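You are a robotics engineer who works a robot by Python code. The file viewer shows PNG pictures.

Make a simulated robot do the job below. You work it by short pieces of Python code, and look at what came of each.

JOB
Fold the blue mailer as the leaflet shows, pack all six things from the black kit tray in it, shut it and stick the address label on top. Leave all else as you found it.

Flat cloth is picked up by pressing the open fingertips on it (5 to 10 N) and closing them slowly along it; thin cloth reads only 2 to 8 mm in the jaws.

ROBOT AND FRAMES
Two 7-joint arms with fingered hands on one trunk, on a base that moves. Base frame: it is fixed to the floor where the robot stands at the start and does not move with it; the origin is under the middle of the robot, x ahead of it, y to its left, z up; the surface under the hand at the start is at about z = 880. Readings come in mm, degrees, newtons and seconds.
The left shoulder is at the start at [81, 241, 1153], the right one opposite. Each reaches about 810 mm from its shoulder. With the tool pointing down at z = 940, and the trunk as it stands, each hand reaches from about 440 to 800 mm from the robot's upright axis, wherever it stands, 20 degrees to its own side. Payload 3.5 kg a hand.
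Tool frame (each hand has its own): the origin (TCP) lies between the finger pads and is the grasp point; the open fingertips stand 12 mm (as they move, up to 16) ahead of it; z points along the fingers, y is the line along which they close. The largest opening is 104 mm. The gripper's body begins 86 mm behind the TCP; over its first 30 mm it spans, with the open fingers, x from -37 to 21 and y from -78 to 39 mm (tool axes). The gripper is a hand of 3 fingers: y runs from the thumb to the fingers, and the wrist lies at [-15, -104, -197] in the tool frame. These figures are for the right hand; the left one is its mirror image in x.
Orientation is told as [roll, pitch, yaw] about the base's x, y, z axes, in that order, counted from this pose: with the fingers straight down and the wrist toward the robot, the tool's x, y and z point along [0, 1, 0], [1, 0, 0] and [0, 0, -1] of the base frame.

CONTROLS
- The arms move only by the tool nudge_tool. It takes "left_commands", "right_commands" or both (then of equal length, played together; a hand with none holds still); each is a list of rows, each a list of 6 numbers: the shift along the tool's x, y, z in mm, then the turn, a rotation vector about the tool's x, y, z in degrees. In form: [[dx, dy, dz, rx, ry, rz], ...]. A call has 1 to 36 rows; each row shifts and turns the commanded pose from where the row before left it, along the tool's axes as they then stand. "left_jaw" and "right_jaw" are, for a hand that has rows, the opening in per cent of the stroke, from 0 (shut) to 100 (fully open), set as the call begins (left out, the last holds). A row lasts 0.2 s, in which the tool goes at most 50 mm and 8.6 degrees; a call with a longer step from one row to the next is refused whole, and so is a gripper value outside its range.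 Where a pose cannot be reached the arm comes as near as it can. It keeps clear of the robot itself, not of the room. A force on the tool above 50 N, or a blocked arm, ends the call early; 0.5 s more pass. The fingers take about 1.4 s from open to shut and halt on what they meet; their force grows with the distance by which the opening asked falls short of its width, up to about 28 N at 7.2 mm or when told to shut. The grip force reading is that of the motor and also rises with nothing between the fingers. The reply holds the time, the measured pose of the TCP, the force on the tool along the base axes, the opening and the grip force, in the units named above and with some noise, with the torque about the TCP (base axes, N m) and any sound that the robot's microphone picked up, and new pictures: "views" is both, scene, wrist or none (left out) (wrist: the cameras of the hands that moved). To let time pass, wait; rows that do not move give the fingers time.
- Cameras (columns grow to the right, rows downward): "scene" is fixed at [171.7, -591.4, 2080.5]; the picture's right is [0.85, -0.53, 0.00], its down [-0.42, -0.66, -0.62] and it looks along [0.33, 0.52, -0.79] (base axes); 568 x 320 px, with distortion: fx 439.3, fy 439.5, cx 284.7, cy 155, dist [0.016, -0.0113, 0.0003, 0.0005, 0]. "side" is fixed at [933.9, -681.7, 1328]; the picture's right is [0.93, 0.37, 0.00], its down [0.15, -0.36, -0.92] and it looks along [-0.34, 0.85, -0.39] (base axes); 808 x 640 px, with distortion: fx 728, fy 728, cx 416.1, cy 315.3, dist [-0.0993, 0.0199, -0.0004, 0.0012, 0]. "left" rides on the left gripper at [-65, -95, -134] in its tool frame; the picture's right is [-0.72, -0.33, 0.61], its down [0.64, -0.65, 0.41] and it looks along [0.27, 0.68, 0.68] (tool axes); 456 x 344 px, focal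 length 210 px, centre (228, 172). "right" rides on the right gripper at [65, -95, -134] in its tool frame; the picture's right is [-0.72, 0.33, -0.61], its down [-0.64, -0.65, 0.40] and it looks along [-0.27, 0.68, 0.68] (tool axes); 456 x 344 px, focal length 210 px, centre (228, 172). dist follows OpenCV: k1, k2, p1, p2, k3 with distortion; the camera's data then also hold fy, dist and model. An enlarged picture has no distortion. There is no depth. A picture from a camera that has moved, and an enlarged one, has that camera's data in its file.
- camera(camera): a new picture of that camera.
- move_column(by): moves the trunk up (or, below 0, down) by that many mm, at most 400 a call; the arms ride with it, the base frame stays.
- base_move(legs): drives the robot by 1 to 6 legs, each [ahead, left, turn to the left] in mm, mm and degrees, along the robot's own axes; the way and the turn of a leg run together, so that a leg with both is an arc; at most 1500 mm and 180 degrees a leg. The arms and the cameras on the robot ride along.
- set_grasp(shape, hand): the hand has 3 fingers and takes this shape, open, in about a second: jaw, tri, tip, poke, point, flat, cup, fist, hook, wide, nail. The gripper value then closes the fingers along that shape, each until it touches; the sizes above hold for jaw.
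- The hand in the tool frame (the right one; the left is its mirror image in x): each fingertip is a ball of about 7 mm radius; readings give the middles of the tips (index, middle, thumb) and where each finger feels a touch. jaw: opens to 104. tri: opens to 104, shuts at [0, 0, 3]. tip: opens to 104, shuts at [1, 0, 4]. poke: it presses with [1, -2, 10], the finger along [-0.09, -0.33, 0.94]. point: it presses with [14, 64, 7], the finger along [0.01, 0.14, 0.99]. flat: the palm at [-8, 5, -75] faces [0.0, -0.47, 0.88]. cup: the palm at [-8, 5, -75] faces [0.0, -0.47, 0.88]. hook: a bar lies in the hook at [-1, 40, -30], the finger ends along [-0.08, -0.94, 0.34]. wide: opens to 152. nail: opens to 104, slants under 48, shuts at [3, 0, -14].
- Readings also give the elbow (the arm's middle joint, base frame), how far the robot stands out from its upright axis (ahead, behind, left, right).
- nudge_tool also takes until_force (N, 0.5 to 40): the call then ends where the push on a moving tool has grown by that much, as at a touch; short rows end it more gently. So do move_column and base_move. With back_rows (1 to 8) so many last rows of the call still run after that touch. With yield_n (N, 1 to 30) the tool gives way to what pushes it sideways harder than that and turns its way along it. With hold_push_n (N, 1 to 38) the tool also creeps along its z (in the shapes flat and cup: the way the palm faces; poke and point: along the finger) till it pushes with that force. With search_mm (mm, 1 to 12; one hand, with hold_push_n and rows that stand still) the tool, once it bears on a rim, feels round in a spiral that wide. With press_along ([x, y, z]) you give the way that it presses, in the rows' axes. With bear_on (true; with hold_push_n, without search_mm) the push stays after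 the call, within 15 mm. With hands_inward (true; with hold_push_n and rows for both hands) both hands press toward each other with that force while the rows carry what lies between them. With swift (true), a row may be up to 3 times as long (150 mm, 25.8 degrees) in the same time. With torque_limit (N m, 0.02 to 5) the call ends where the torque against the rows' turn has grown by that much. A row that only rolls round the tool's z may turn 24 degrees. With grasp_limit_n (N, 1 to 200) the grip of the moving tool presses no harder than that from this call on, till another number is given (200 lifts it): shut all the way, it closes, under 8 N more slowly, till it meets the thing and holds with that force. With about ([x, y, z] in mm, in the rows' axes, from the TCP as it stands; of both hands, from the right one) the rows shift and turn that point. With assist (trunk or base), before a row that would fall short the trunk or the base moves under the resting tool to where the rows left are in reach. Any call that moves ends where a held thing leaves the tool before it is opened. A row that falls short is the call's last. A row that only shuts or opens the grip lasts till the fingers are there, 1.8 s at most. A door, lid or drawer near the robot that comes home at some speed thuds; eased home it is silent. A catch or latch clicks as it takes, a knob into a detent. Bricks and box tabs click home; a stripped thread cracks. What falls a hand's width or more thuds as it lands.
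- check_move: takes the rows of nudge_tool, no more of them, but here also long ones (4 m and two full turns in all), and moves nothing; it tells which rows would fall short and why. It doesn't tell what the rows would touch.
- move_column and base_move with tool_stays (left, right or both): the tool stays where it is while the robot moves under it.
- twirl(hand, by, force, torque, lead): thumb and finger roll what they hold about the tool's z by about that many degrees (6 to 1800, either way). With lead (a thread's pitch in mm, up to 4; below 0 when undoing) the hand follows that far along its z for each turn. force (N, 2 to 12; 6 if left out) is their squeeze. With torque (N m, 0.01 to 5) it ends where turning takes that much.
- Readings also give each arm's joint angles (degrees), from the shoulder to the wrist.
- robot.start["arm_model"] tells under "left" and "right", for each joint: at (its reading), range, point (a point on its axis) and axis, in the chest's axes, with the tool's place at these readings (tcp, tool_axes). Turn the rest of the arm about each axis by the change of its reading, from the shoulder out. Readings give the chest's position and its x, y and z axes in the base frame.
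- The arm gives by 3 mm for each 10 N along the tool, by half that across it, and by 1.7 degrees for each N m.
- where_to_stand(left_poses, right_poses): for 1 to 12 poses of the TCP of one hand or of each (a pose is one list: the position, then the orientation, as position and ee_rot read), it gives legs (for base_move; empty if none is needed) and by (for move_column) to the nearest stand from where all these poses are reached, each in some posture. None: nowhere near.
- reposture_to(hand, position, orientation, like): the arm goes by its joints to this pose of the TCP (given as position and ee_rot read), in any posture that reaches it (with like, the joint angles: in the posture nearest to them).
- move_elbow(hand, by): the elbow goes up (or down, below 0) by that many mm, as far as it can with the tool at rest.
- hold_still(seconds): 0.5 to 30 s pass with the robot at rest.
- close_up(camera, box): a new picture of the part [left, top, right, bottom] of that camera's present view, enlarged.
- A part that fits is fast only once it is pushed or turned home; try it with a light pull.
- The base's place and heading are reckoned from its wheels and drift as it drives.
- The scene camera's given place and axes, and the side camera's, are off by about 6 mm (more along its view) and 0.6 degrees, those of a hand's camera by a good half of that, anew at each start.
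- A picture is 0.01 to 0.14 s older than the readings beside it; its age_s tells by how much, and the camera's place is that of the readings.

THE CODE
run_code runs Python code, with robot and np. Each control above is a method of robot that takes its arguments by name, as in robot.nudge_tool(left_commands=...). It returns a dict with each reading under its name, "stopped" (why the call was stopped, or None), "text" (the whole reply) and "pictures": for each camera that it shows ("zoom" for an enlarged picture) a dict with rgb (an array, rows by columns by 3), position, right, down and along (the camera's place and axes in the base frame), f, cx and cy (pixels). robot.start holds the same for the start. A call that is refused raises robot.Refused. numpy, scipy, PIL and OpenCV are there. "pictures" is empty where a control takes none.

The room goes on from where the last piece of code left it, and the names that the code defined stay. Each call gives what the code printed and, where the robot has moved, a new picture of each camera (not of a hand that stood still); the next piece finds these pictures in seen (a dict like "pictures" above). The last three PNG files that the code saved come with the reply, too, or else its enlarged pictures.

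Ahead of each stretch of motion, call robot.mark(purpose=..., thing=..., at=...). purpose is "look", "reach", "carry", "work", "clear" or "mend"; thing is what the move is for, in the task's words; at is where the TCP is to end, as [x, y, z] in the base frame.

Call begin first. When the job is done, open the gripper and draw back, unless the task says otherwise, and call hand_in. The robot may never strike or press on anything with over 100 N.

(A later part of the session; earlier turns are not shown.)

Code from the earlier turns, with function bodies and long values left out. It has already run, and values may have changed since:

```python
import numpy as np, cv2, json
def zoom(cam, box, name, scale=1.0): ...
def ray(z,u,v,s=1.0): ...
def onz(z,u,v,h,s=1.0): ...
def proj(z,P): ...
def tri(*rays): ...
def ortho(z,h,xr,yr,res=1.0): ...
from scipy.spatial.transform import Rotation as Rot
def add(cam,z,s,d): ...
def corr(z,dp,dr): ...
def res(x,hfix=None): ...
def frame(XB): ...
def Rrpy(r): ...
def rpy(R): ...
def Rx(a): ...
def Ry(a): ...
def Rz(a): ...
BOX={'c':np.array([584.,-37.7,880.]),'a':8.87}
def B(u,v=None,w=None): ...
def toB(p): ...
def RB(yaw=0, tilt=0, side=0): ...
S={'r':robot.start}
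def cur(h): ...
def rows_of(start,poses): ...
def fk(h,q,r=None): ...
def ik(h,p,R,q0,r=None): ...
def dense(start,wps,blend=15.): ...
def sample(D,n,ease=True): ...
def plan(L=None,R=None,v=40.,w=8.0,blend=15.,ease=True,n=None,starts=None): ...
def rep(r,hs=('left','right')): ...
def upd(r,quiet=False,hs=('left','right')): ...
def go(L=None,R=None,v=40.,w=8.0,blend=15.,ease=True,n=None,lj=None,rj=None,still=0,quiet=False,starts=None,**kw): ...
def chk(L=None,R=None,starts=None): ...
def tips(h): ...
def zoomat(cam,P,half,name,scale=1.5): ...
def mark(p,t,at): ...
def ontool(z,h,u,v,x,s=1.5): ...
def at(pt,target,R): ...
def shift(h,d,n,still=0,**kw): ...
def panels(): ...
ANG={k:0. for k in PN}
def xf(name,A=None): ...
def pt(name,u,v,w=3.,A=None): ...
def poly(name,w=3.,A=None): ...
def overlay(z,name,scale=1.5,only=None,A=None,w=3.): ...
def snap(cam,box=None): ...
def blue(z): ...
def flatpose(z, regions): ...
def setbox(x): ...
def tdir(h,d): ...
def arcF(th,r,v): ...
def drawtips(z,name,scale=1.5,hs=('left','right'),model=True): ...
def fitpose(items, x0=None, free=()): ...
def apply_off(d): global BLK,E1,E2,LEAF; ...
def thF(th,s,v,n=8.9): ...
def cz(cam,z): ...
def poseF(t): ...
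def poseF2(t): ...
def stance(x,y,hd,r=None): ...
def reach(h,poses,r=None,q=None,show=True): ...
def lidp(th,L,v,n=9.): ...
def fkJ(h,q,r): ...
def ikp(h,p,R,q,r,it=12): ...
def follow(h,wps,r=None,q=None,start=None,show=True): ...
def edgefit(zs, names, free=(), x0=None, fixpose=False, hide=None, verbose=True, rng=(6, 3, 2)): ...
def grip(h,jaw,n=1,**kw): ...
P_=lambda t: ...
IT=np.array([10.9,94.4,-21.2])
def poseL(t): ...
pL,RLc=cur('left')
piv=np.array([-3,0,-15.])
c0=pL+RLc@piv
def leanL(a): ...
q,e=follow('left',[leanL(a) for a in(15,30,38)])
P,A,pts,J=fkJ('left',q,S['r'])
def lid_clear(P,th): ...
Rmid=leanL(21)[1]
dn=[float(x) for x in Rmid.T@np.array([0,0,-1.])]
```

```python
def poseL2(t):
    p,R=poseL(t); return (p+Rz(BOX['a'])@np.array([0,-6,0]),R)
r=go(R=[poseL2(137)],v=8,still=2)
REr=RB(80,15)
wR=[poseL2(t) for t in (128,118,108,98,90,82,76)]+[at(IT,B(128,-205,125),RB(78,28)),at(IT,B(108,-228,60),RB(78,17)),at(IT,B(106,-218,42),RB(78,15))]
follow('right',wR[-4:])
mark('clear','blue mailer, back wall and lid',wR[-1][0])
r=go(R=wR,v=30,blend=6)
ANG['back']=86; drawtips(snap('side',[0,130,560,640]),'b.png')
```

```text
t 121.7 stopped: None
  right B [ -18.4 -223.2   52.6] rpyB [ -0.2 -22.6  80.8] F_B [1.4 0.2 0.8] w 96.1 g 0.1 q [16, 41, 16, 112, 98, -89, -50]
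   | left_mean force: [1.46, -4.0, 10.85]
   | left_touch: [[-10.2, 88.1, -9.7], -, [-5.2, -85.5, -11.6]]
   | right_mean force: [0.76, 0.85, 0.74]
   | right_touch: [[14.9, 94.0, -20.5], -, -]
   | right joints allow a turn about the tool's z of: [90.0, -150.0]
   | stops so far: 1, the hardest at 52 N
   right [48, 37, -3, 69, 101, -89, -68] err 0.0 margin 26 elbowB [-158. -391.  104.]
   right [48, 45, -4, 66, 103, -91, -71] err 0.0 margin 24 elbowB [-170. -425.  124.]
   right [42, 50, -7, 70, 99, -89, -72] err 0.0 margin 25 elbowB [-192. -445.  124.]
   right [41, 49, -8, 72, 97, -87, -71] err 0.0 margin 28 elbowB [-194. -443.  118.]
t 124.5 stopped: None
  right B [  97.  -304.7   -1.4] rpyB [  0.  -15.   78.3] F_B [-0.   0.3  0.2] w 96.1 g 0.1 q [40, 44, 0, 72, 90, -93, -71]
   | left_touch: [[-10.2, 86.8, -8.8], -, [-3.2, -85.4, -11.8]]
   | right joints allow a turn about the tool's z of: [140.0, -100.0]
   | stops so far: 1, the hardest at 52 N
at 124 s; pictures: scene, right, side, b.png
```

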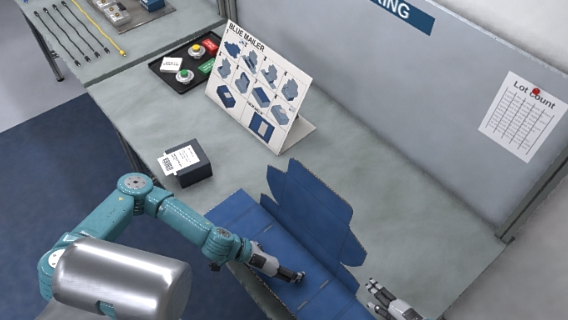

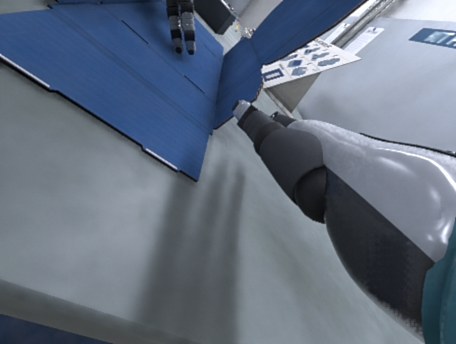

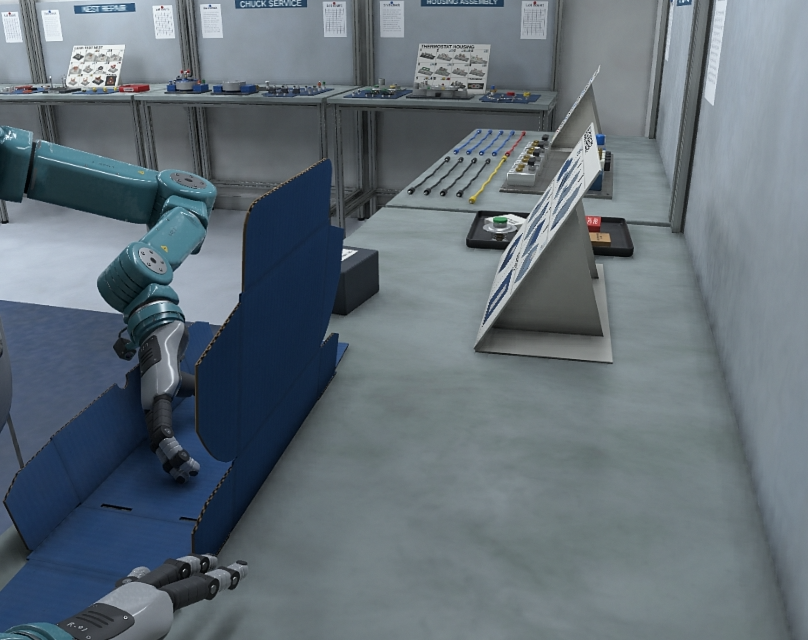

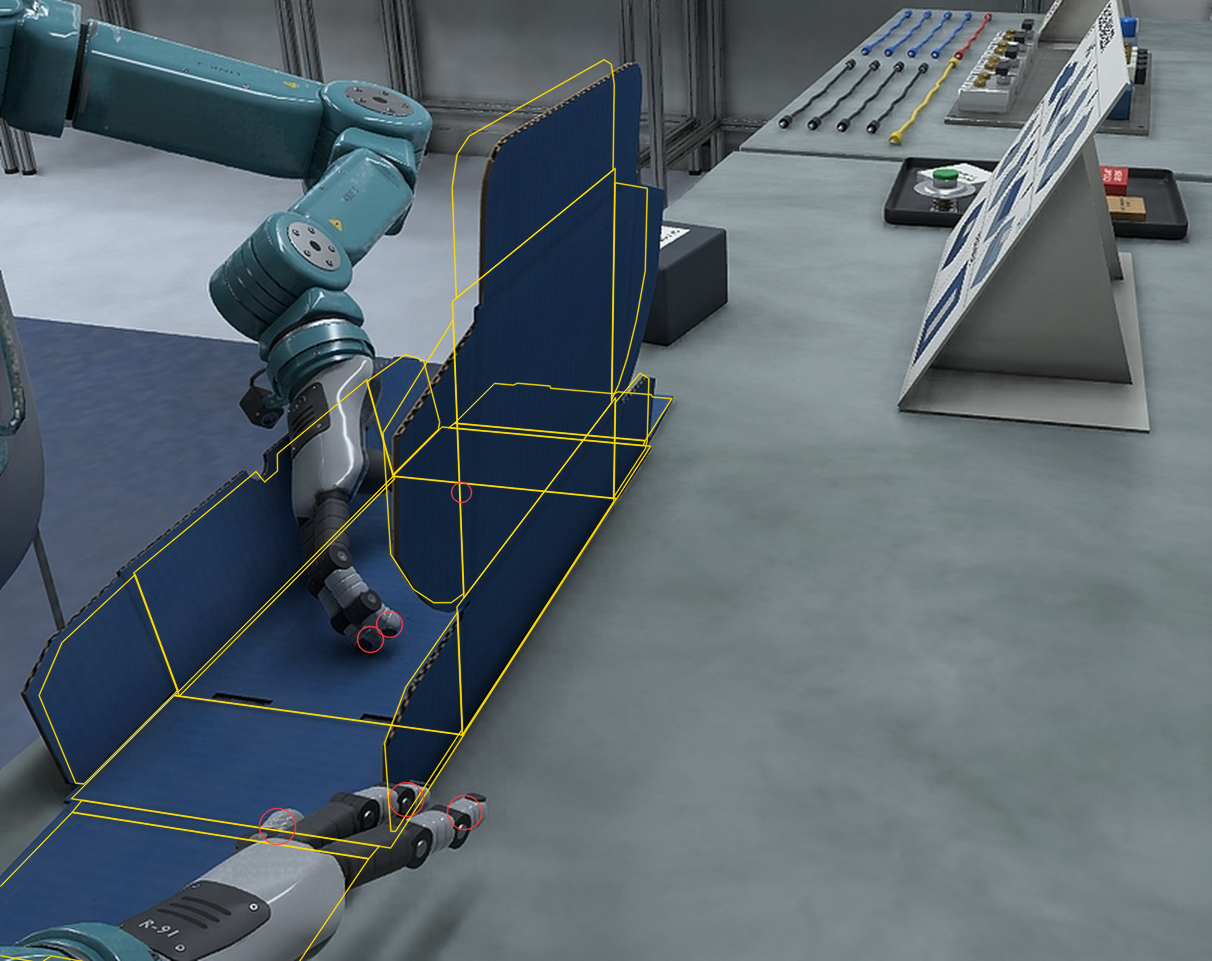

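```python
pL,RLc=cur('left')
ANG['front']=82; gF=pt('front',-82.5-57,0,1.5); Rp=RB(-1,1)
wL=[(B(-2,18,40),RB(-80,0,24)),(B(-25,12,100),RB(-50,0,5)),(B(gF[0]+2,0,112),Rp),(B(gF),Rp)]
follow('left',wL)
mark('reach','blue mailer, front wall',B(gF))
go(L=wL,v=38,blend=8,lj=26,quiet=True)
zs_=snap('side',[0,130,560,640]); zc_=snap('scene',[200,150,420,320])
ANG['back']=81; ANG['lid']=-1; ANG['wR']=3
x=edgefit([zs_,zc_],['iL','oL','back','tuck','lid','eBR','eFR','oR','iR'],free=['back','front'],rng=(8,4,2))
drawtips(zs_,'a.png'); drawtips(zc_,'b.png',2); drawtips(snap('right'),'c.png',2.5,hs=['left','right'])
```

```text
left [90, 23, -89, 109, 61, -52, -6] err 0.0 margin 29 elbowB [-185.  371.  228.]
   left [94, 20, -80, 110, 66, -69, 30] err 0.0 margin 34 elbowB [-174.  355.  252.]
   left [109, 8, -90, 122, 61, -95, 103] err 0.0 margin 20 elbowB [-157.  294.  323.]
   left [105, 7, -98, 123, 53, -92, 107] err 0.0 margin 21 elbowB [-153.  290.  297.]
fit [470.62, -147.92, 10.42, 83.67, 78.79] n 468 med 0.71
at 128 s; pictures: scene, left, side, a.png, b.png, c.png
```

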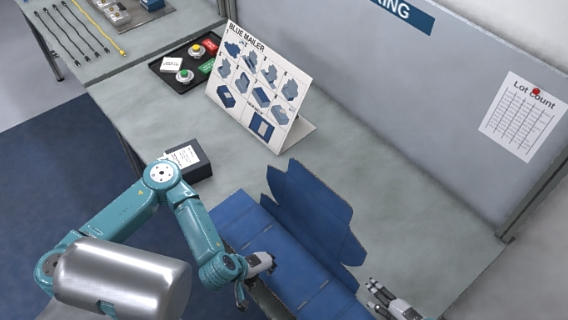

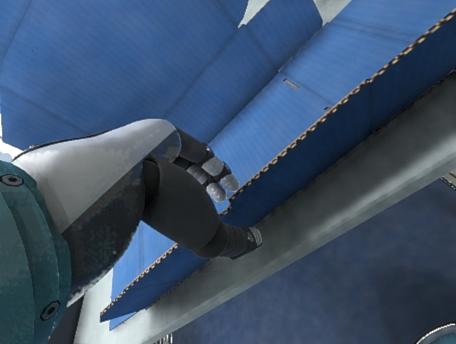

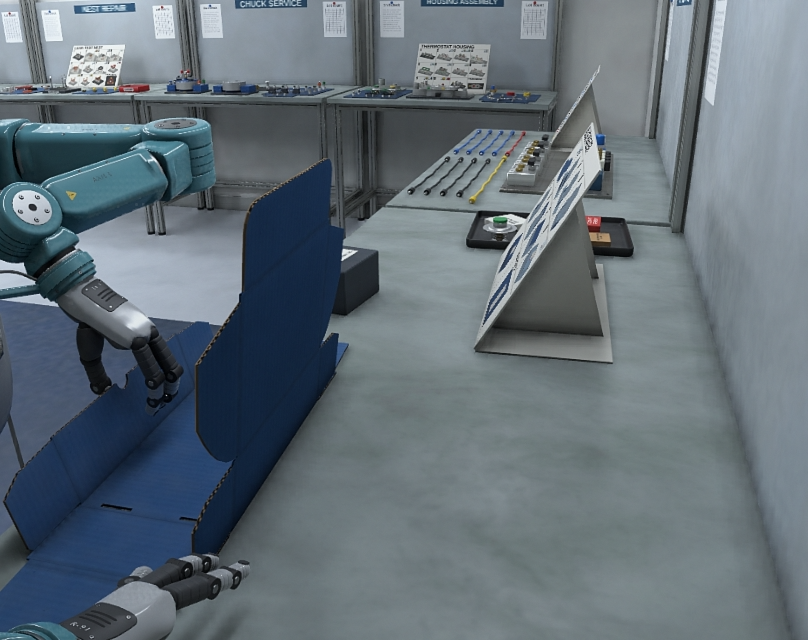

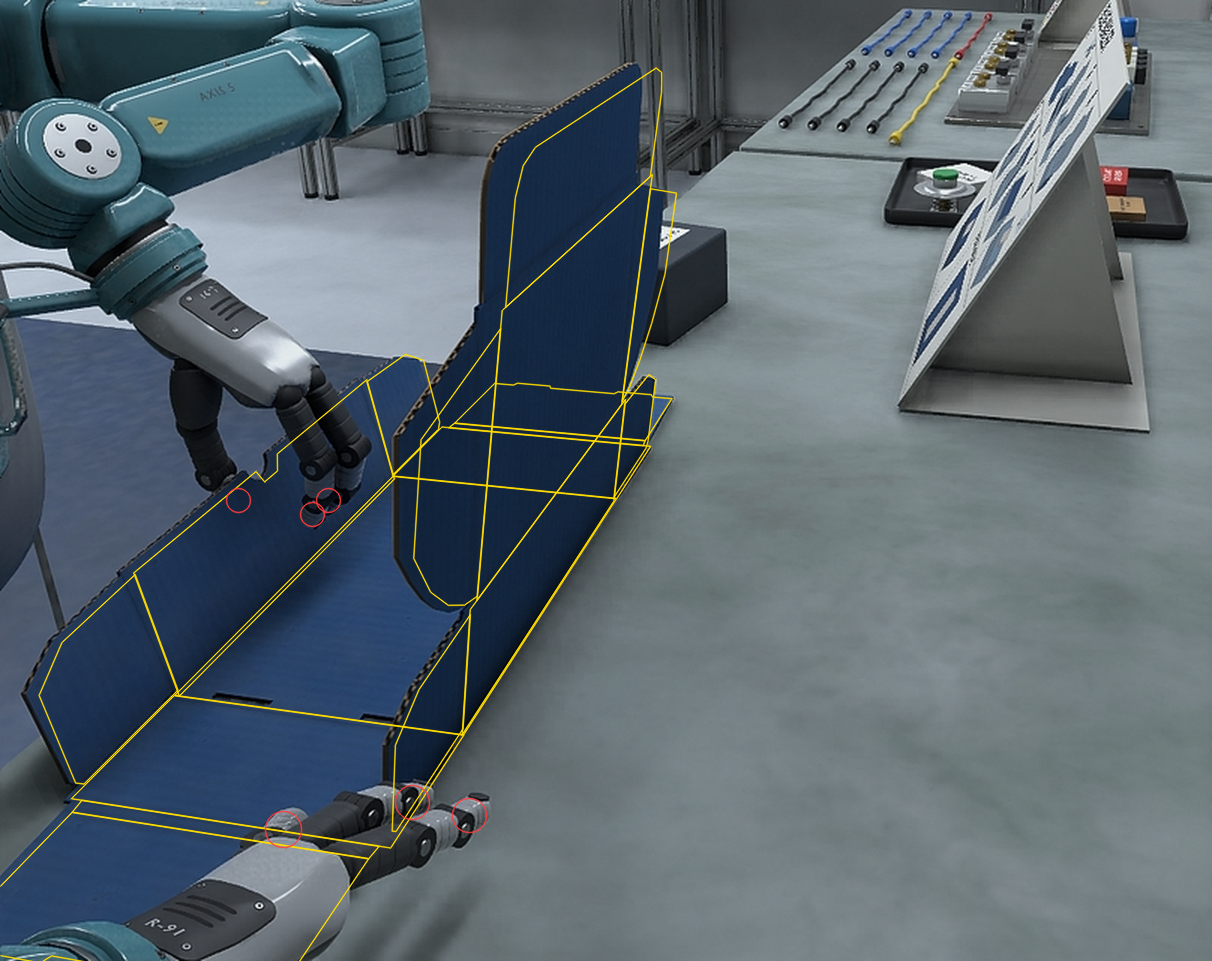

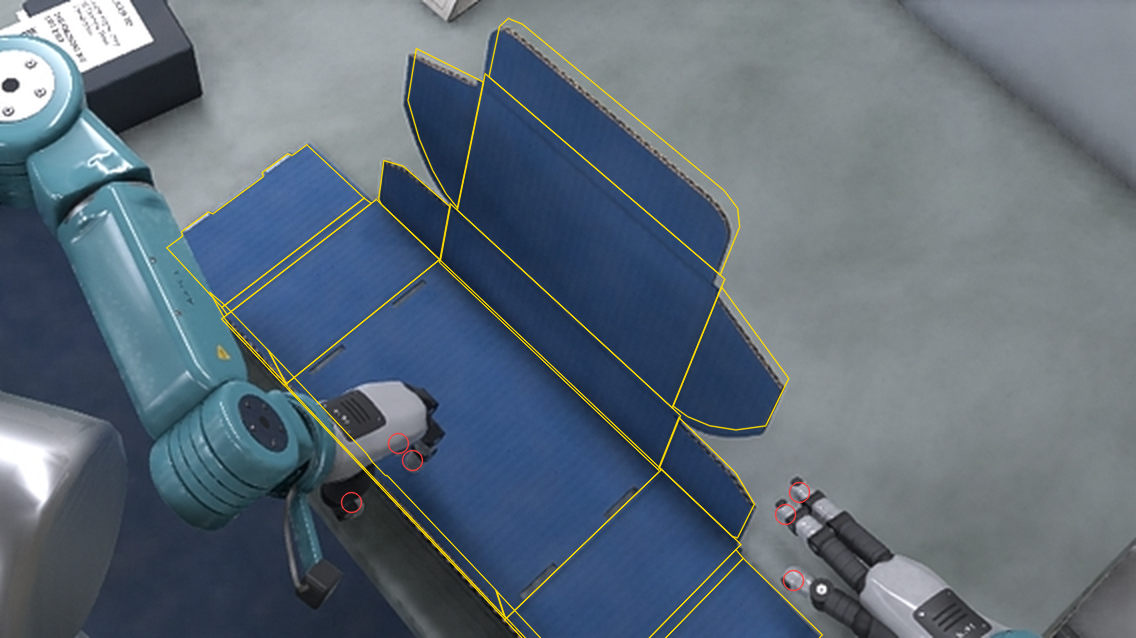

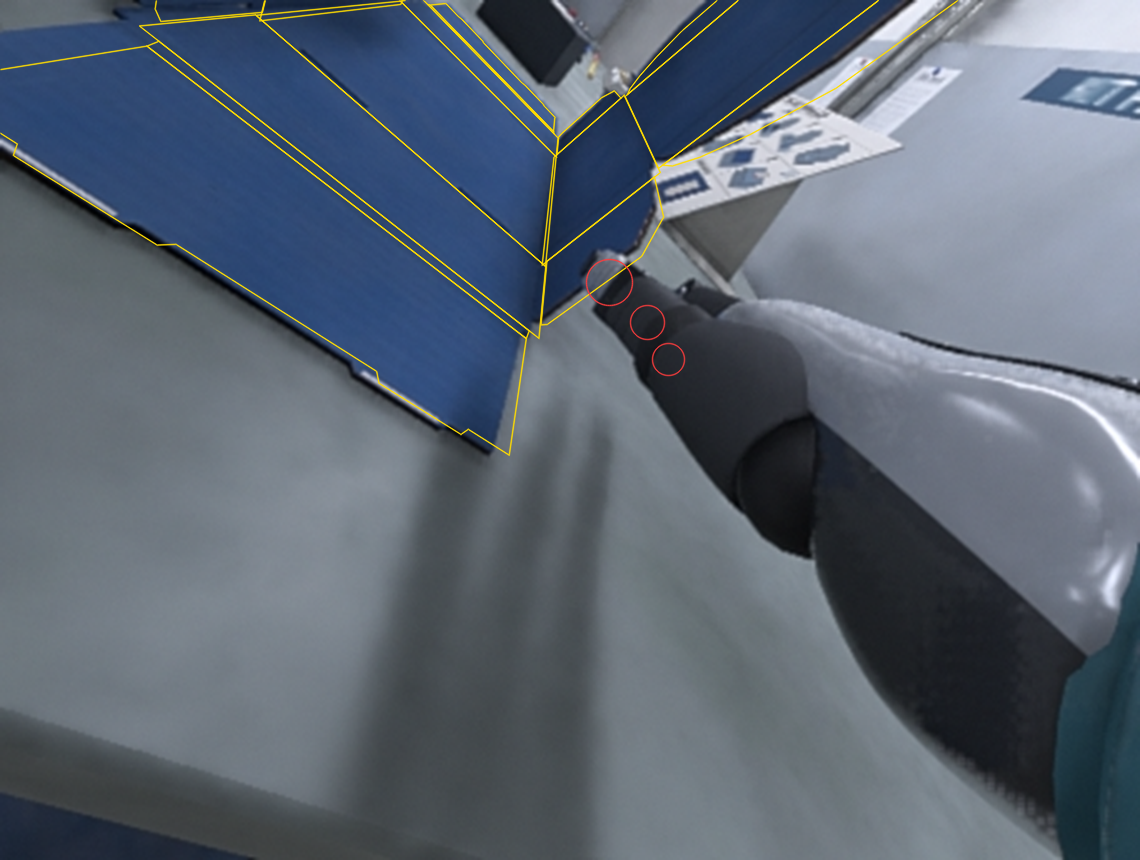

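```python
setbox([470.3,-148.0,10.6]); ANG['back']=84; ANG['lid']=-1; ANG['front']=79
grip('left',0,grasp_limit_n=200)
mark('work','blue mailer, front wall (hold)',B(-83.5,0,57))
r=upd(robot.nudge_tool(left_commands=[[0.]*6]*3,hold_push_n=10),hs=['left'])
p,R=cur('left'); du=-83.5-toB(p)[0]
r=shift('left',[du,0,0],2,still=2,hold_push_n=14,bear_on=True)
print(r['left_fingertips'])
ANG['front']=89
drawtips(snap('side',[0,250,400,640]),'a.png')
```

```text
box [470.3, -148.0, 10.6]
t 130.5 stopped: None
  left B [-88.2   1.1  51.5] rpyB [ 1.4 -1.1 -0.4] F_B [0.  1.7 0.3] w 0.2 g 28.1 q [99, 6, -95, 122, 50, -97, 103]
   | left_mean force: [-0.05, 0.15, 0.04]
   | left_touch: [[-5.9, 0.8, 3.8], [11.2, 1.7, 3.9], [-0.4, -1.9, 2.0]]
   | right_mean force: [0.09, 0.07, -0.12]
   | left joints allow a turn about the tool's z of: [250.0, -80.0]
   | stops so far: 1, the hardest at 52 N
[[-6.1, 4.5, 2.8], [10.5, 6.2, 3.4], [0.1, -7.3, 1.4]]
t 131.4 stopped: None
  left B [-87.6   0.1  49.4] rpyB [ 1.2 -1.1 -0.5] F_B [-1.2  2.2 11.1] w 0.5 g 27.7 q [98, 6, -95, 122, 50, -97, 103]
   | left_mean force: [-0.93, 1.12, 8.21]
   | left_touch: [[-6.0, 1.2, 4.3], [11.3, 1.2, 2.9], [0.4, -1.8, 2.3]]
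   | right_mean force: [-0.08, 0.06, -0.24]
   | left joints allow a turn about the tool's z of: [250.0, -80.0]
   | stops so far: 1, the hardest at 52 N
t 132.4 stopped: None
  left B [-85.7   0.3  50.9] rpyB [ 1.4 -1.2 -0.4] F_B [-2.2  2.  14.6] w 0.5 g 28.5 q [99, 6, -95, 121, 50, -97, 102]
  right B [ 101.1 -302.6   -2.8] rpyB [  0.1 -15.   78.6] F_B [-0.1  0.3  0.5] w 96.1 g 0.1 q [40, 44, -1, 72, 90, -93, -71]
   | left_mean force: [-1.83, 1.44, 14.84]
   | left_still pressing with: 14
   | left_touch: [[-6.2, 0.9, 3.1], [11.4, 1.4, 2.3], [0.0, -1.6, 1.5]]
   | right_mean force: [-0.1, -0.01, 0.05]
   | left joints allow a turn about the tool's z of: [250.0, -80.0]
   | stops so far: 1, the hardest at 52 N
[[-6.1, 4.5, 2.8], [10.5, 6.2, 3.4], [-0.1, -6.3, 2.5]]
at 132 s; pictures: scene, left, side, a.png
```

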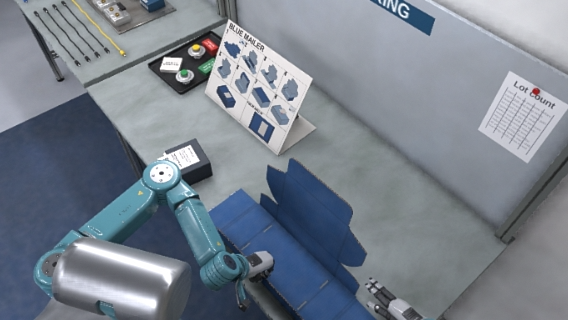

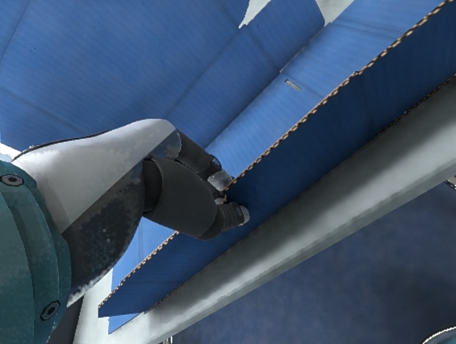

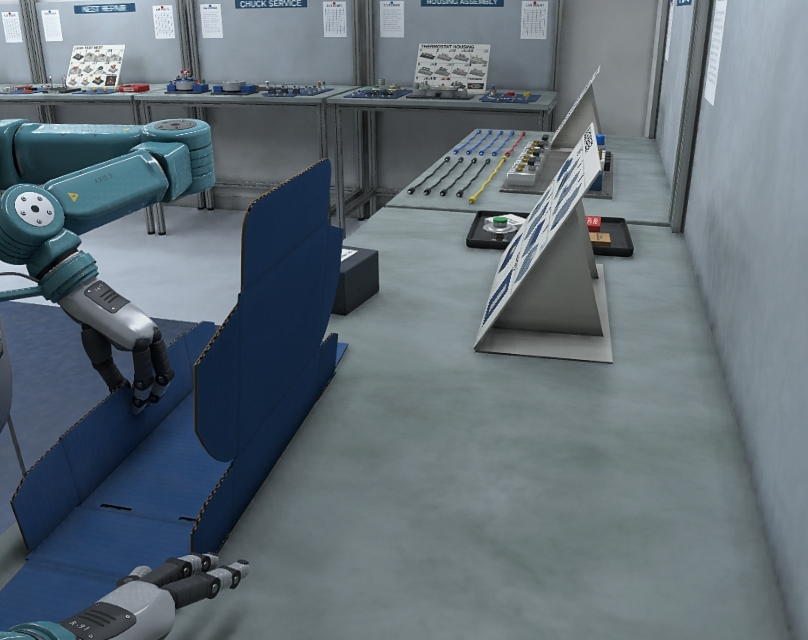

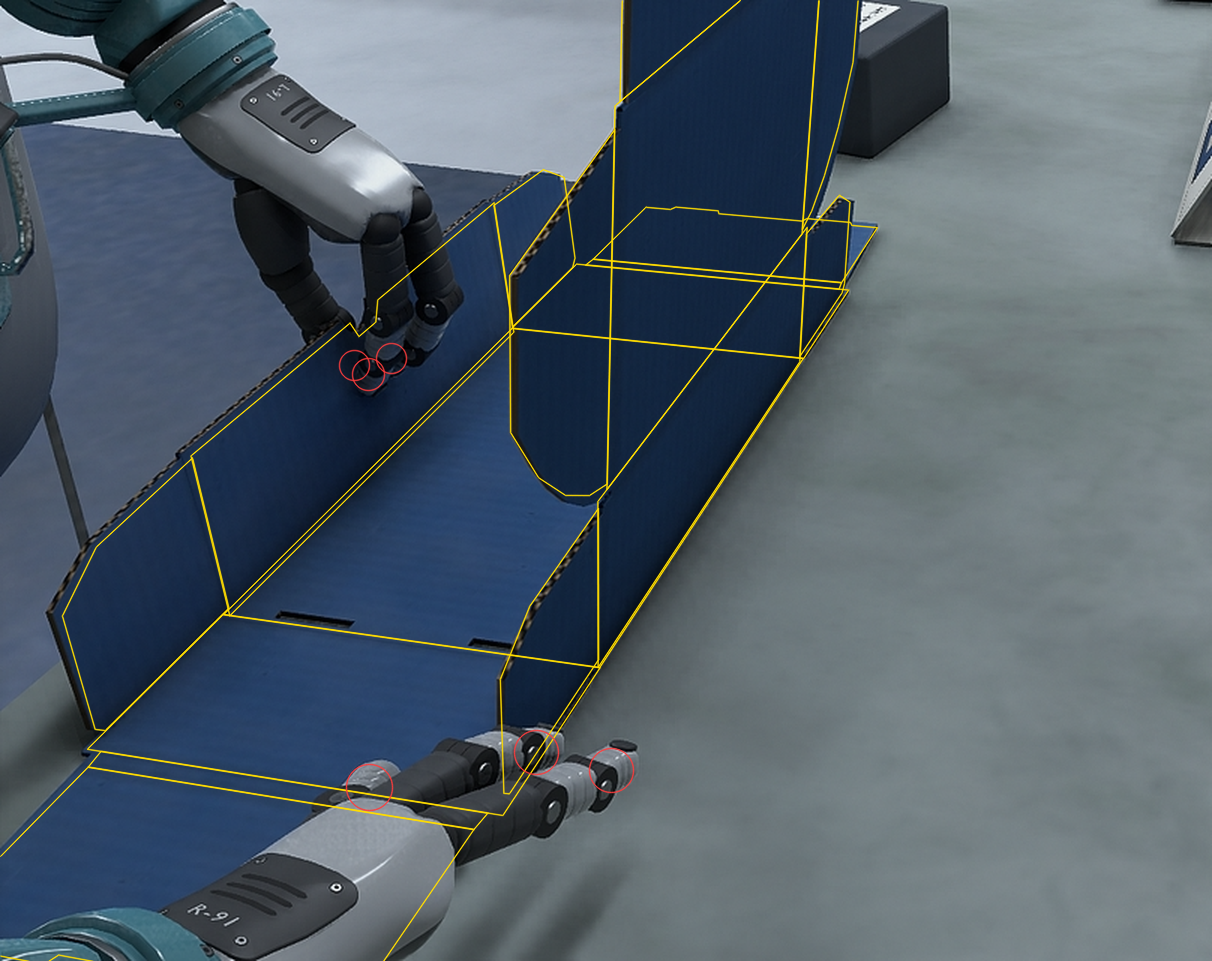

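```python
TIPF={'right':np.array([[10.9,94.4,-21.2],[-11.1,104,-16.1],[39.5,55.8,-48]])}
def ear_pose(h,s,g,phi,hd,tl,rho,w=38.,hu=85.,ref=0,gap=9.):
    # s: side (+1 left), g: +1 back, -1 front
    a=np.radians(phi); e=np.array([-g*np.sin(a),s*np.cos(a),0]); n=np.array([g*np.cos(a),s*np.sin(a),0])
    R=RB(hd,tl); T=(TIPF[h][:2]@R.T)@Rz(BOX['a']); T=T-T[ref]
    P=np.array([g*hu,s*122.5,w])+rho*e+(gap-(T@n).min())*n
    return at(TIPF[h][ref],B(P),R)
def eBR(p): return ear_pose('right',-1,1,p,np.interp(p,[0,90],[78,80]),15,np.interp(p,[0,90,150],[58,62,60]),36,86.5,0)
def eFR(p): return ear_pose('right',-1,-1,p,np.interp(p,[0,90,142],[70,78,88]),15,np.interp(p,[0,90,142],[60,64,69]),36,84.5,1)
MT=TIPF['right'][1]
wB=[at(IT,B(102,-184,37),RB(78,15))]+[eBR(p) for p in range(0,151,10)]
wM=[eBR(130),eBR(105),at(MT,B(30,-160,38),RB(80,15)),at(MT,B(-40,-222,38),RB(72,12)),at(MT,B(-102,-220,37),RB(68,12)),at(MT,B(-100,-186,36),RB(70,15))]
wF=[eFR(p) for p in range(0,145,12)]
q,e=follow('right',wB,show=False); print(q,e)
q,e=follow('right',wM,q=q); q,e=follow('right',wF[::3],q=q)
for t in (wB[1],wB[10],wB[-1],wF[0],wF[8],wF[-1]): print(toB(t[0]+TIPF['right']@t[1].T).round().tolist())
```

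```text
[ 26.   42.7  -6.6 105.1  87.2 -78.3 -49. ] 6.668476149562505e-05
   right [23, 45, -4, 106, 90, -78, -51] err 0.0 margin 37 elbowB [-244. -439.   71.]
   right [21, 47, -1, 104, 93, -79, -54] err 0.0 margin 36 elbowB [-250. -448.   77.]
   right [14, 51, 6, 104, 98, -80, -58] err 0.0 margin 35 elbowB [-273. -470.   90.]
   right [-18, 49, 36, 120, 100, -80, -55] err 0.0 margin 24 elbowB [-378. -492.   99.]
   right [-31, 37, 49, 134, 98, -82, -54] err 0.0 margin 10 elbowB [-456. -465.   89.]
   right [-28, 36, 42, 135, 96, -79, -53] err 0.0 margin 9 elbowB [-447. -460.   79.]
   right [-27, 38, 40, 135, 95, -78, -52] err 0.0 margin 9 elbowB [-439. -463.   78.]
   right [-18, 46, 31, 126, 97, -76, -53] err 0.0 margin 18 elbowB [-386. -481.   85.]
   right [-6, 51, 18, 121, 97, -73, -51] err 0.0 margin 23 elbowB [-337. -486.   92.]
   right [7, 53, 4, 118, 96, -72, -50] err 0.0 margin 26 elbowB [-295. -479.   92.]
   right [17, 51, -6, 116, 96, -75, -52] err 0.0 margin 28 elbowB [-265. -465.   87.]
[[96.0, -181.0, 36.0], [119.0, -175.0, 34.0], [58.0, -218.0, 52.0]]
[[24.0, -138.0, 36.0], [48.0, -132.0, 34.0], [-11.0, -177.0, 52.0]]
[[28.0, -87.0, 36.0], [52.0, -80.0, 34.0], [-8.0, -125.0, 52.0]]
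[[-118.0, -185.0, 38.0], [-94.0, -183.0, 36.0], [-160.0, -217.0, 54.0]]
[[-43.0, -131.0, 38.0], [-19.0, -125.0, 36.0], [-79.0, -169.0, 54.0]]
[[-49.0, -89.0, 38.0], [-27.0, -79.0, 36.0], [-79.0, -132.0, 54.0]]
at 132 s; pictures: none, as the robot has not moved
```

```python
mark('work','blue mailer, back right ear',wB[-1][0])
r=go(R=wB,v=20,blend=3,still=2)
ANG['front']=86; ANG['eBR']=140; ANG['back']=80
drawtips(snap('side',[0,300,360,640]),'a.png'); drawtips(snap('scene',[240,220,400,320]),'b.png',2)
mark('reach','blue mailer, front right ear',wM[-1][0])
r=go(R=wM,v=32,blend=5)
ANG['eBR']=90; ANG['back']=83
drawtips(snap('scene',[240,220,400,320]),'c.png',2)
```

```text
t 135.5 stopped: None
  right B [  24.6 -173.2  -10.1] rpyB [ -0.2 -15.1  79.9] F_B [-1.6 -0.4 -0.7] w 0.1 g 0.0 q [25, 38, -2, 105, 84, -83, -49]
   | left_mean force: [-0.18, 0.45, 13.32]
   | left_still pressing with: 14
   | left_touch: [[-5.0, 1.7, 4.5], [12.1, 1.0, 3.4], [-0.1, -1.5, 2.1]]
   | right_mean force: [-0.71, -1.26, 0.01]
   | right_touch: [-, [-15.1, 115.4, -20.6], -]
   | right joints allow a turn about the tool's z of: [120.0, -150.0]
   | stops so far: 1, the hardest at 52 N
t 139.1 stopped: None
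  right B [-142.9 -274.    -4.5] rpyB [  0.2 -15.2  70. ] F_B [-0.1  0.2 -0.3] w 0.1 g 0.1 q [-22, 31, 42, 135, 94, -87, -53]
   | left_still pressing with: 14
   | left_touch: [[-5.1, 1.0, 4.4], [11.1, 1.0, 3.1], [0.3, -1.9, 1.6]]
   | right joints allow a turn about the tool's z of: [20.0, -170.0]
   | stops so far: 1, the hardest at 52 N
at 139 s; pictures: scene, right, side, a.png, b.png, c.png
```

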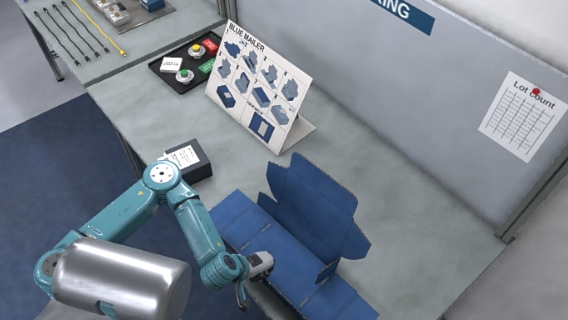

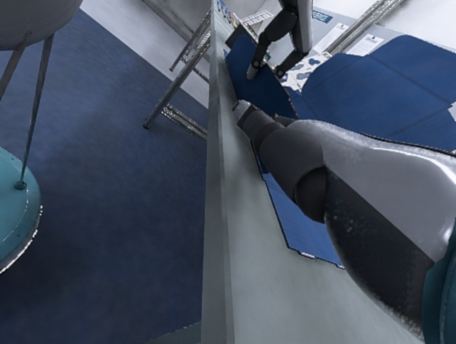

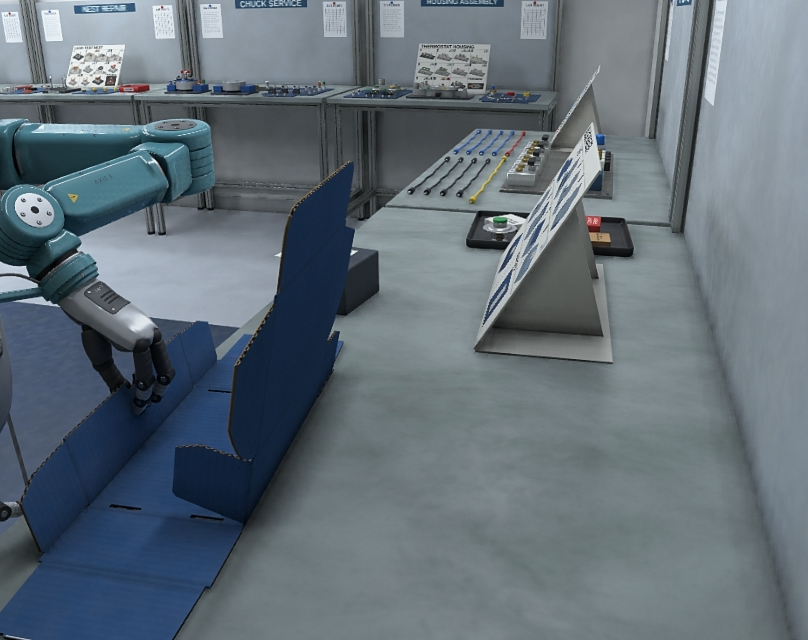

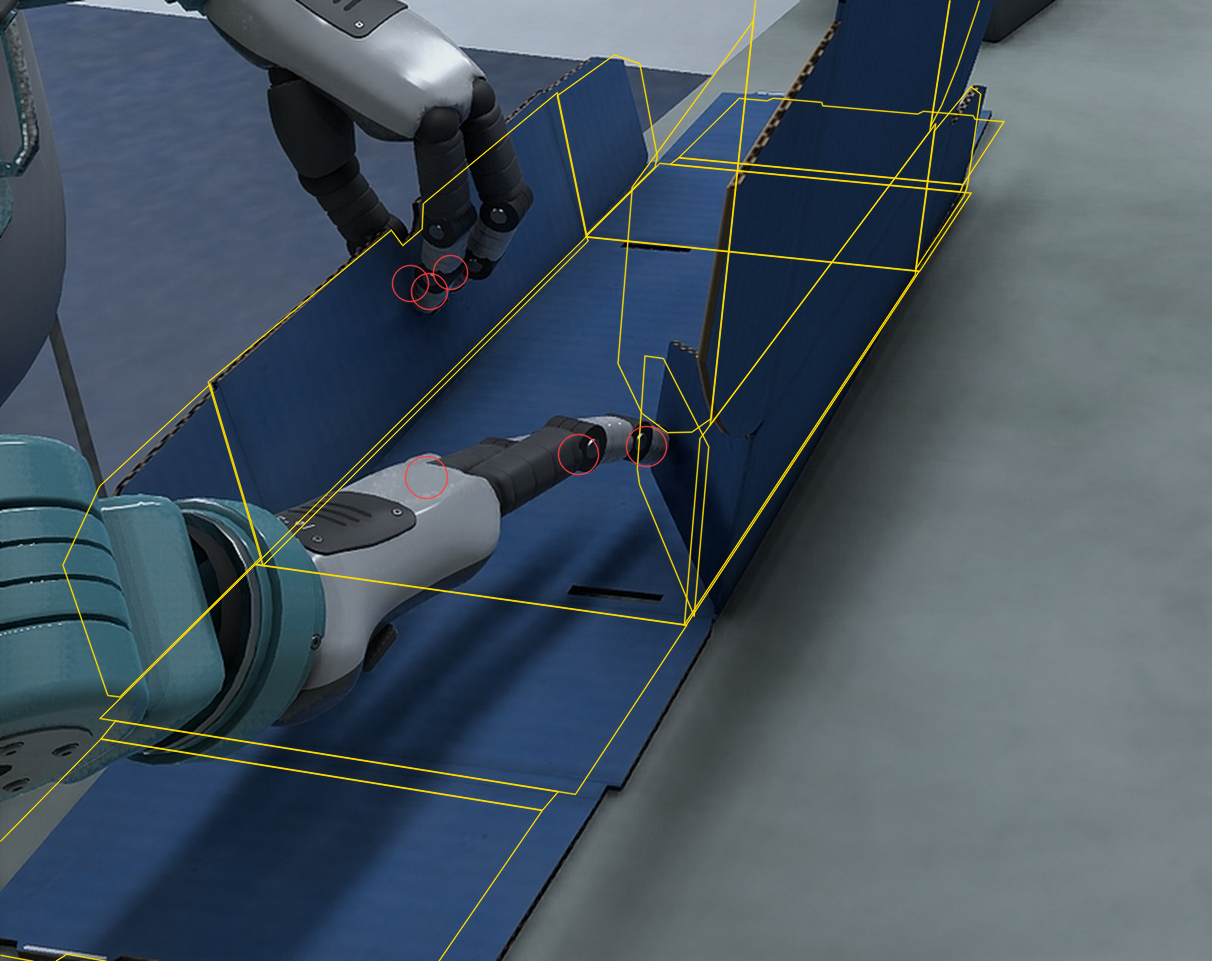

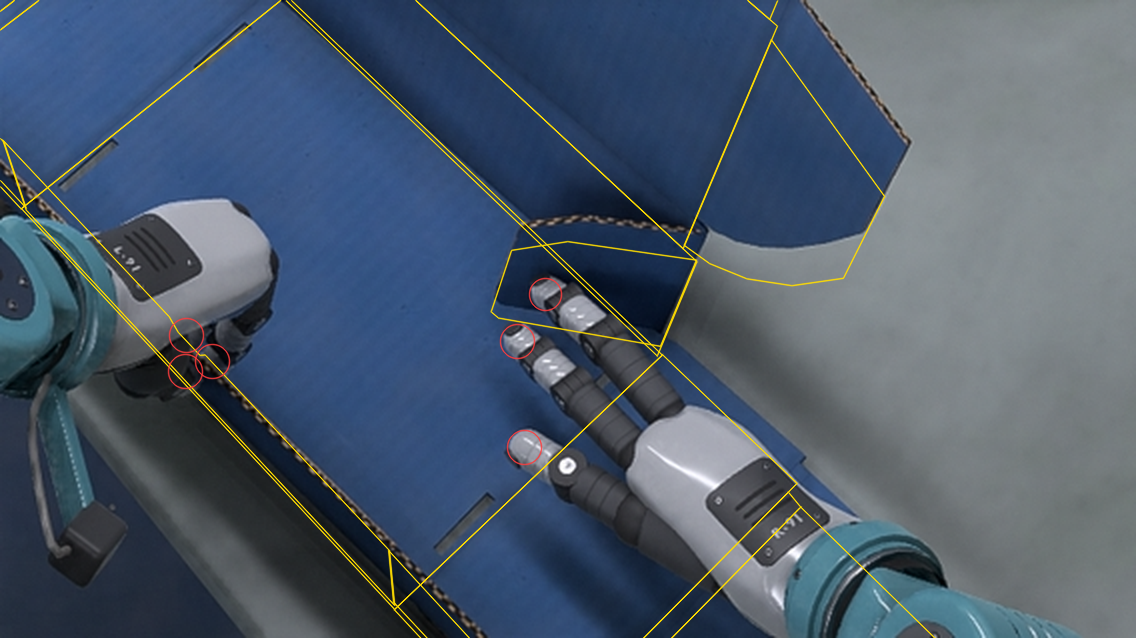

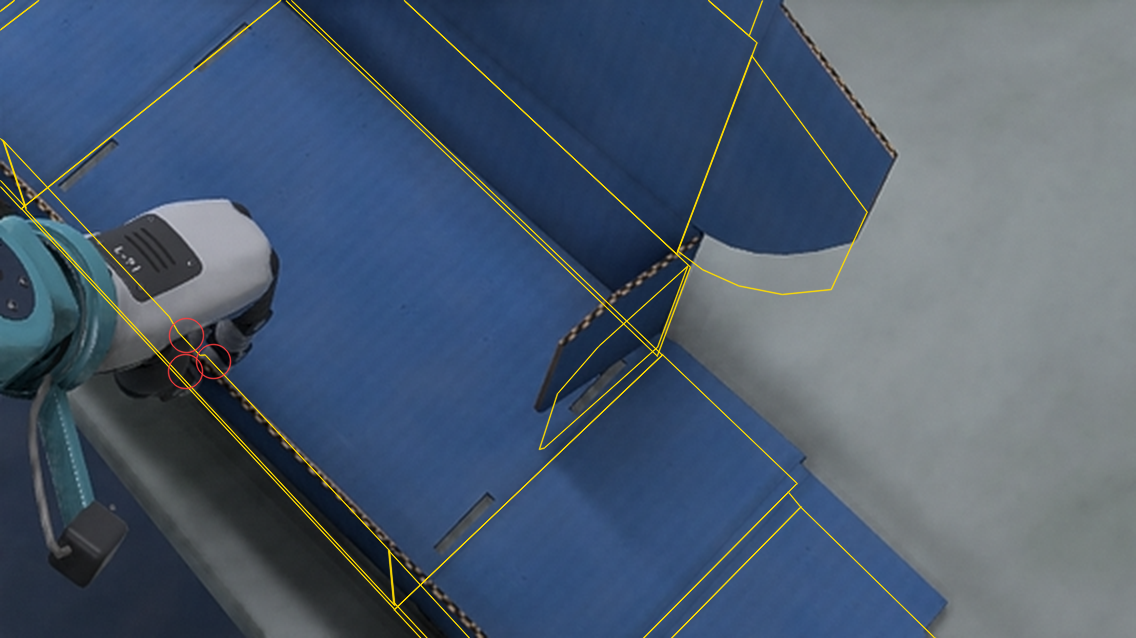

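```python
zc_=snap('scene',[240,220,400,320]); zS=cz('side',seen['side'])
fitpose([(zc_,2,'base',(-60,-119.7),(437,551)),(zc_,2,'base',(-26.5,-119.7),(491,496)),(zc_,2,'base',(-60,119.7),(61,188)),(zc_,2,'base',(-26.5,119.7),(115,143)),(zc_,2,'oR',(82.7,-205),(805,458)),(zc_,2,'iR',(75.3,-287),(947,602)),(zc_,2,'wR',(288,-184),(897,154)),
 (zS,1,'oR',(82.7,-205),(210,586))],free=['back'])
ANG['eBR']=93
wF=[eFR(p) for p in range(0,145,12)]
mark('work','blue mailer, front right ear',wF[-1][0])
r=go(R=wF,v=20,blend=3,still=2)
ANG['eFR']=140
drawtips(snap('scene',[240,220,400,320]),'b.png',2)
wM=[eFR(120),eFR(96),at(MT,B(-25,-165,40),RB(76,15))]
mark('clear','blue mailer, front right ear',wM[-1][0])
r=go(R=wM,v=28,blend=4)
ANG['eFR']=90
drawtips(snap('scene',[240,220,400,320]),'c.png',2)
```

```text
box [472.35, -145.0, 13.14]
back 77.9
res mm [ 0.4  0.2  0.1  0.1  0.1  0.3 -0.2 -0.5 -0.1 -0.8 -0.4 -0.2  0.2  0.2 -0.7  0.5]
t 142.5 stopped: None
  right B [ -39.7 -174.7   -7.1] rpyB [ -0.  -14.9  87.7] F_B [ 2.5 -2.4  0. ] w 96.0 g 0.1 q [20, 40, 0, 112, 90, -88, -54]
   | left_mean force: [-1.22, 0.75, 14.19]
   | left_still pressing with: 14
   | left_touch: [[-5.8, 0.9, 3.6], [11.6, 1.1, 3.6], [1.8, -2.2, 1.3]]
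   | right_mean force: [2.46, -2.52, 0.24]
   | right_touch: [[14.8, 103.0, -23.1], -, -]
   | right joints allow a turn about the tool's z of: [110.0, -150.0]
   | stops so far: 1, the hardest at 52 N
t 144.0 stopped: None
  right B [ -61.2 -256.4   -1.2] rpyB [ -0.2 -15.1  76.6] F_B [ 0.6 -0.1  0.3] w 0.0 g 0.1 q [3, 44, 20, 116, 94, -86, -55]
   | left_still pressing with: 14
   | left_touch: [[-5.8, 1.1, 3.0], [10.5, 0.2, 3.1], [0.6, -1.9, 2.1]]
   | right joints allow a turn about the tool's z of: [70.0, -160.0]
   | stops so far: 1, the hardest at 52 N
at 144 s; pictures: scene, right, side, b.png, c.png
```

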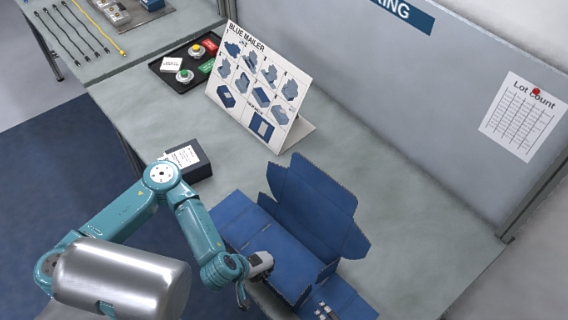

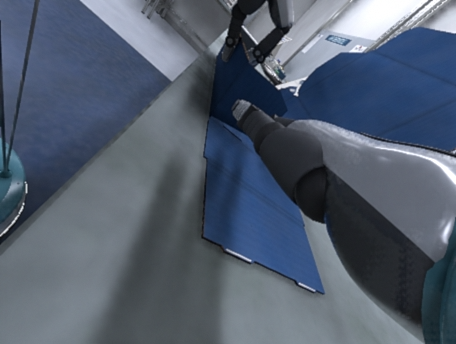

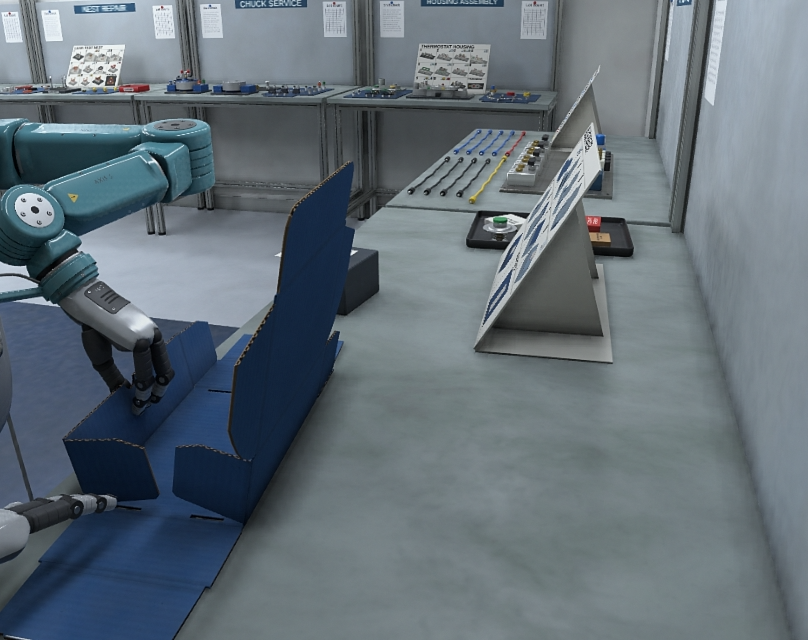

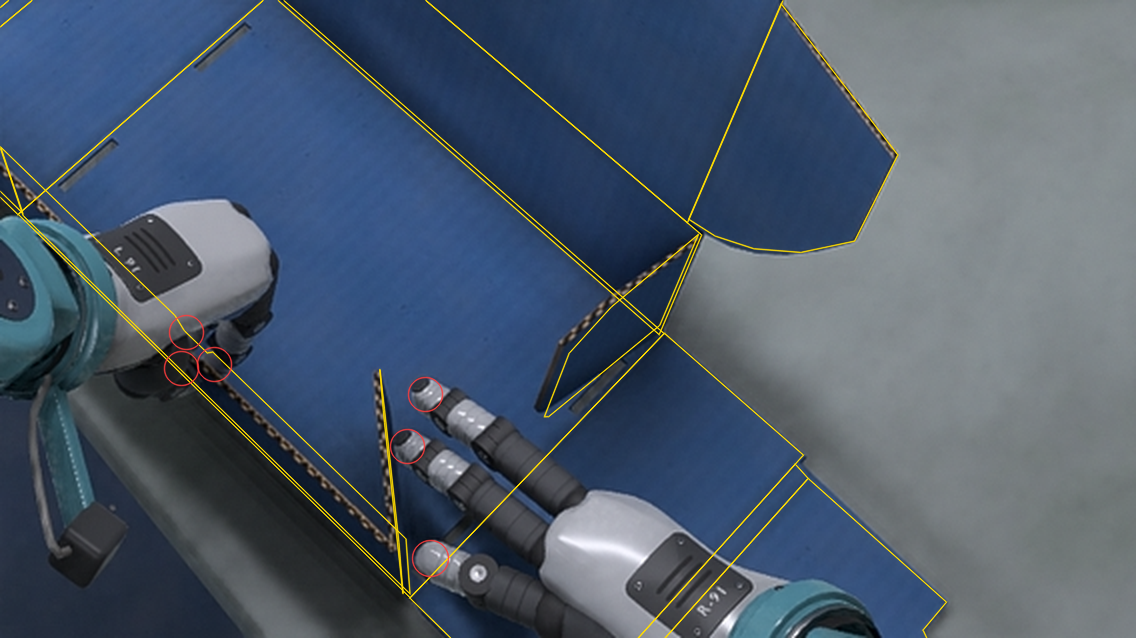

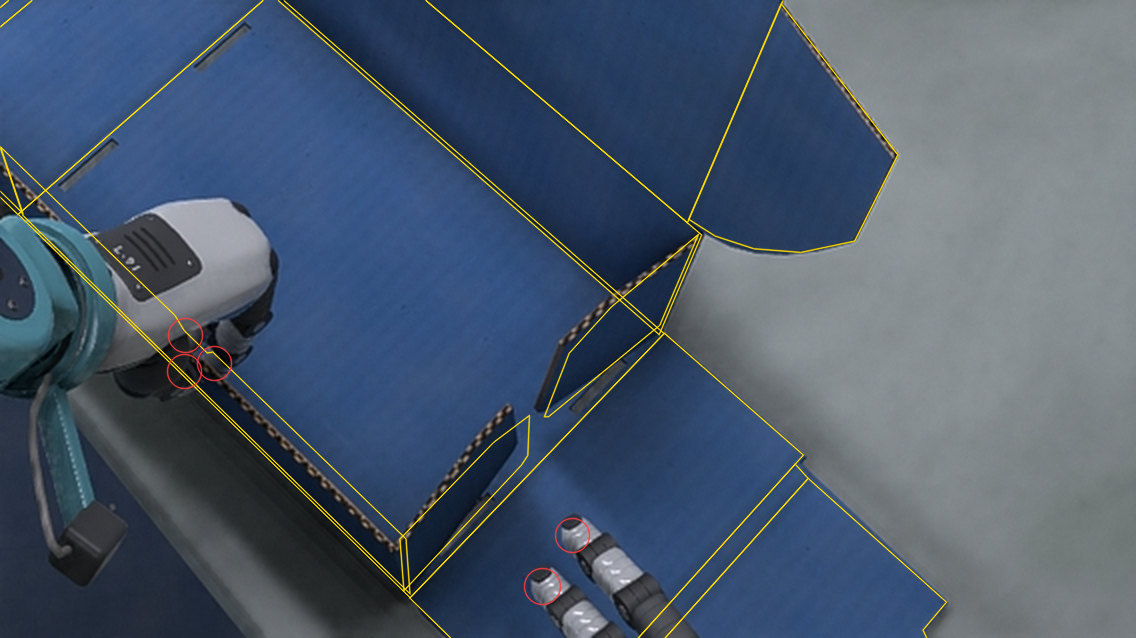

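```python
ANG['eFR']=96; ANG['eBR']=96; ANG['front']=82
def sidep(s,th,r,u,n=10.):
    a=np.radians(th); return B(u,s*(124.5+r*np.cos(a)+n*np.sin(a)),1.5+r*np.sin(a)-n*np.cos(a))
def rollp(s,b2,r,u,n=9.5):
    # pusher on the outer face of the inner panel, both bridge creases at b2/2
    b=np.radians(b2/2); a=2*b
    v=124.5-8*np.sin(b)-r*np.sin(a)+n*np.cos(a); w=81+8*np.cos(b)+r*np.cos(a)+n*np.sin(a)
    return B(u,s*v,w)
Rs=RB(82,21)
wA=[at(MT,B(-24,-250,36),RB(80,18)),at(MT,B(-28,-306,22),Rs),at(MT,B(-28,-304,10),Rs)]
wI=[at(MT,B(-22,-250,9.5),Rs)]
wU=[at(MT,sidep(-1,t,127,-22),RB(82,np.interp(t,[0,30,90],[21,24,20]))) for t in (8,15,25,35,45,55,65,75,85)]
wO=[at(MT,rollp(-1,b,np.interp(b,[0,60],[42,48]),-22),RB(82,np.interp(b,[0,100],[20,4]))) for b in (10,25,40,55,70,85,100)]
q,e=follow('right',wA+wI); q,e=follow('right',wU[::2]+wO[::2],q=q)
```

```text
right [1, 52, 24, 96, 107, -91, -74] err 0.0 margin 24 elbowB [-338. -473.   95.]
   right [2, 57, 20, 80, 114, -94, -89] err 0.0 margin 21 elbowB [-329. -487.  118.]
   right [2, 57, 18, 79, 114, -93, -91] err 0.0 margin 22 elbowB [-329. -485.  116.]
   right [2, 53, 16, 89, 111, -87, -83] err 0.0 margin 25 elbowB [-332. -475.   99.]
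   right [2, 53, 16, 88, 112, -87, -84] err 0.0 margin 28 elbowB [-332. -475.   99.]
   right [1, 55, 18, 92, 115, -87, -79] err 0.0 margin 28 elbowB [-333. -480.  107.]
   right [2, 57, 20, 100, 116, -86, -71] err 0.0 margin 29 elbowB [-329. -485.  116.]
   right [5, 59, 18, 108, 115, -82, -61] err 0.0 margin 33 elbowB [-319. -488.  124.]
   right [11, 60, 11, 114, 112, -78, -53] err 0.0 margin 30 elbowB [-303. -488.  129.]
   right [16, 62, 6, 117, 110, -76, -48] err 0.0 margin 27 elbowB [-290. -489.  138.]
   right [26, 63, -4, 120, 106, -75, -39] err 0.0 margin 24 elbowB [-267. -487.  151.]
   right [35, 62, -14, 122, 100, -76, -33] err 0.0 margin 22 elbowB [-247. -478.  153.]
   right [39, 60, -20, 123, 94, -78, -29] err 0.0 margin 21 elbowB [-234. -470.  149.]
at 144 s; pictures: none, as the robot has not moved
```

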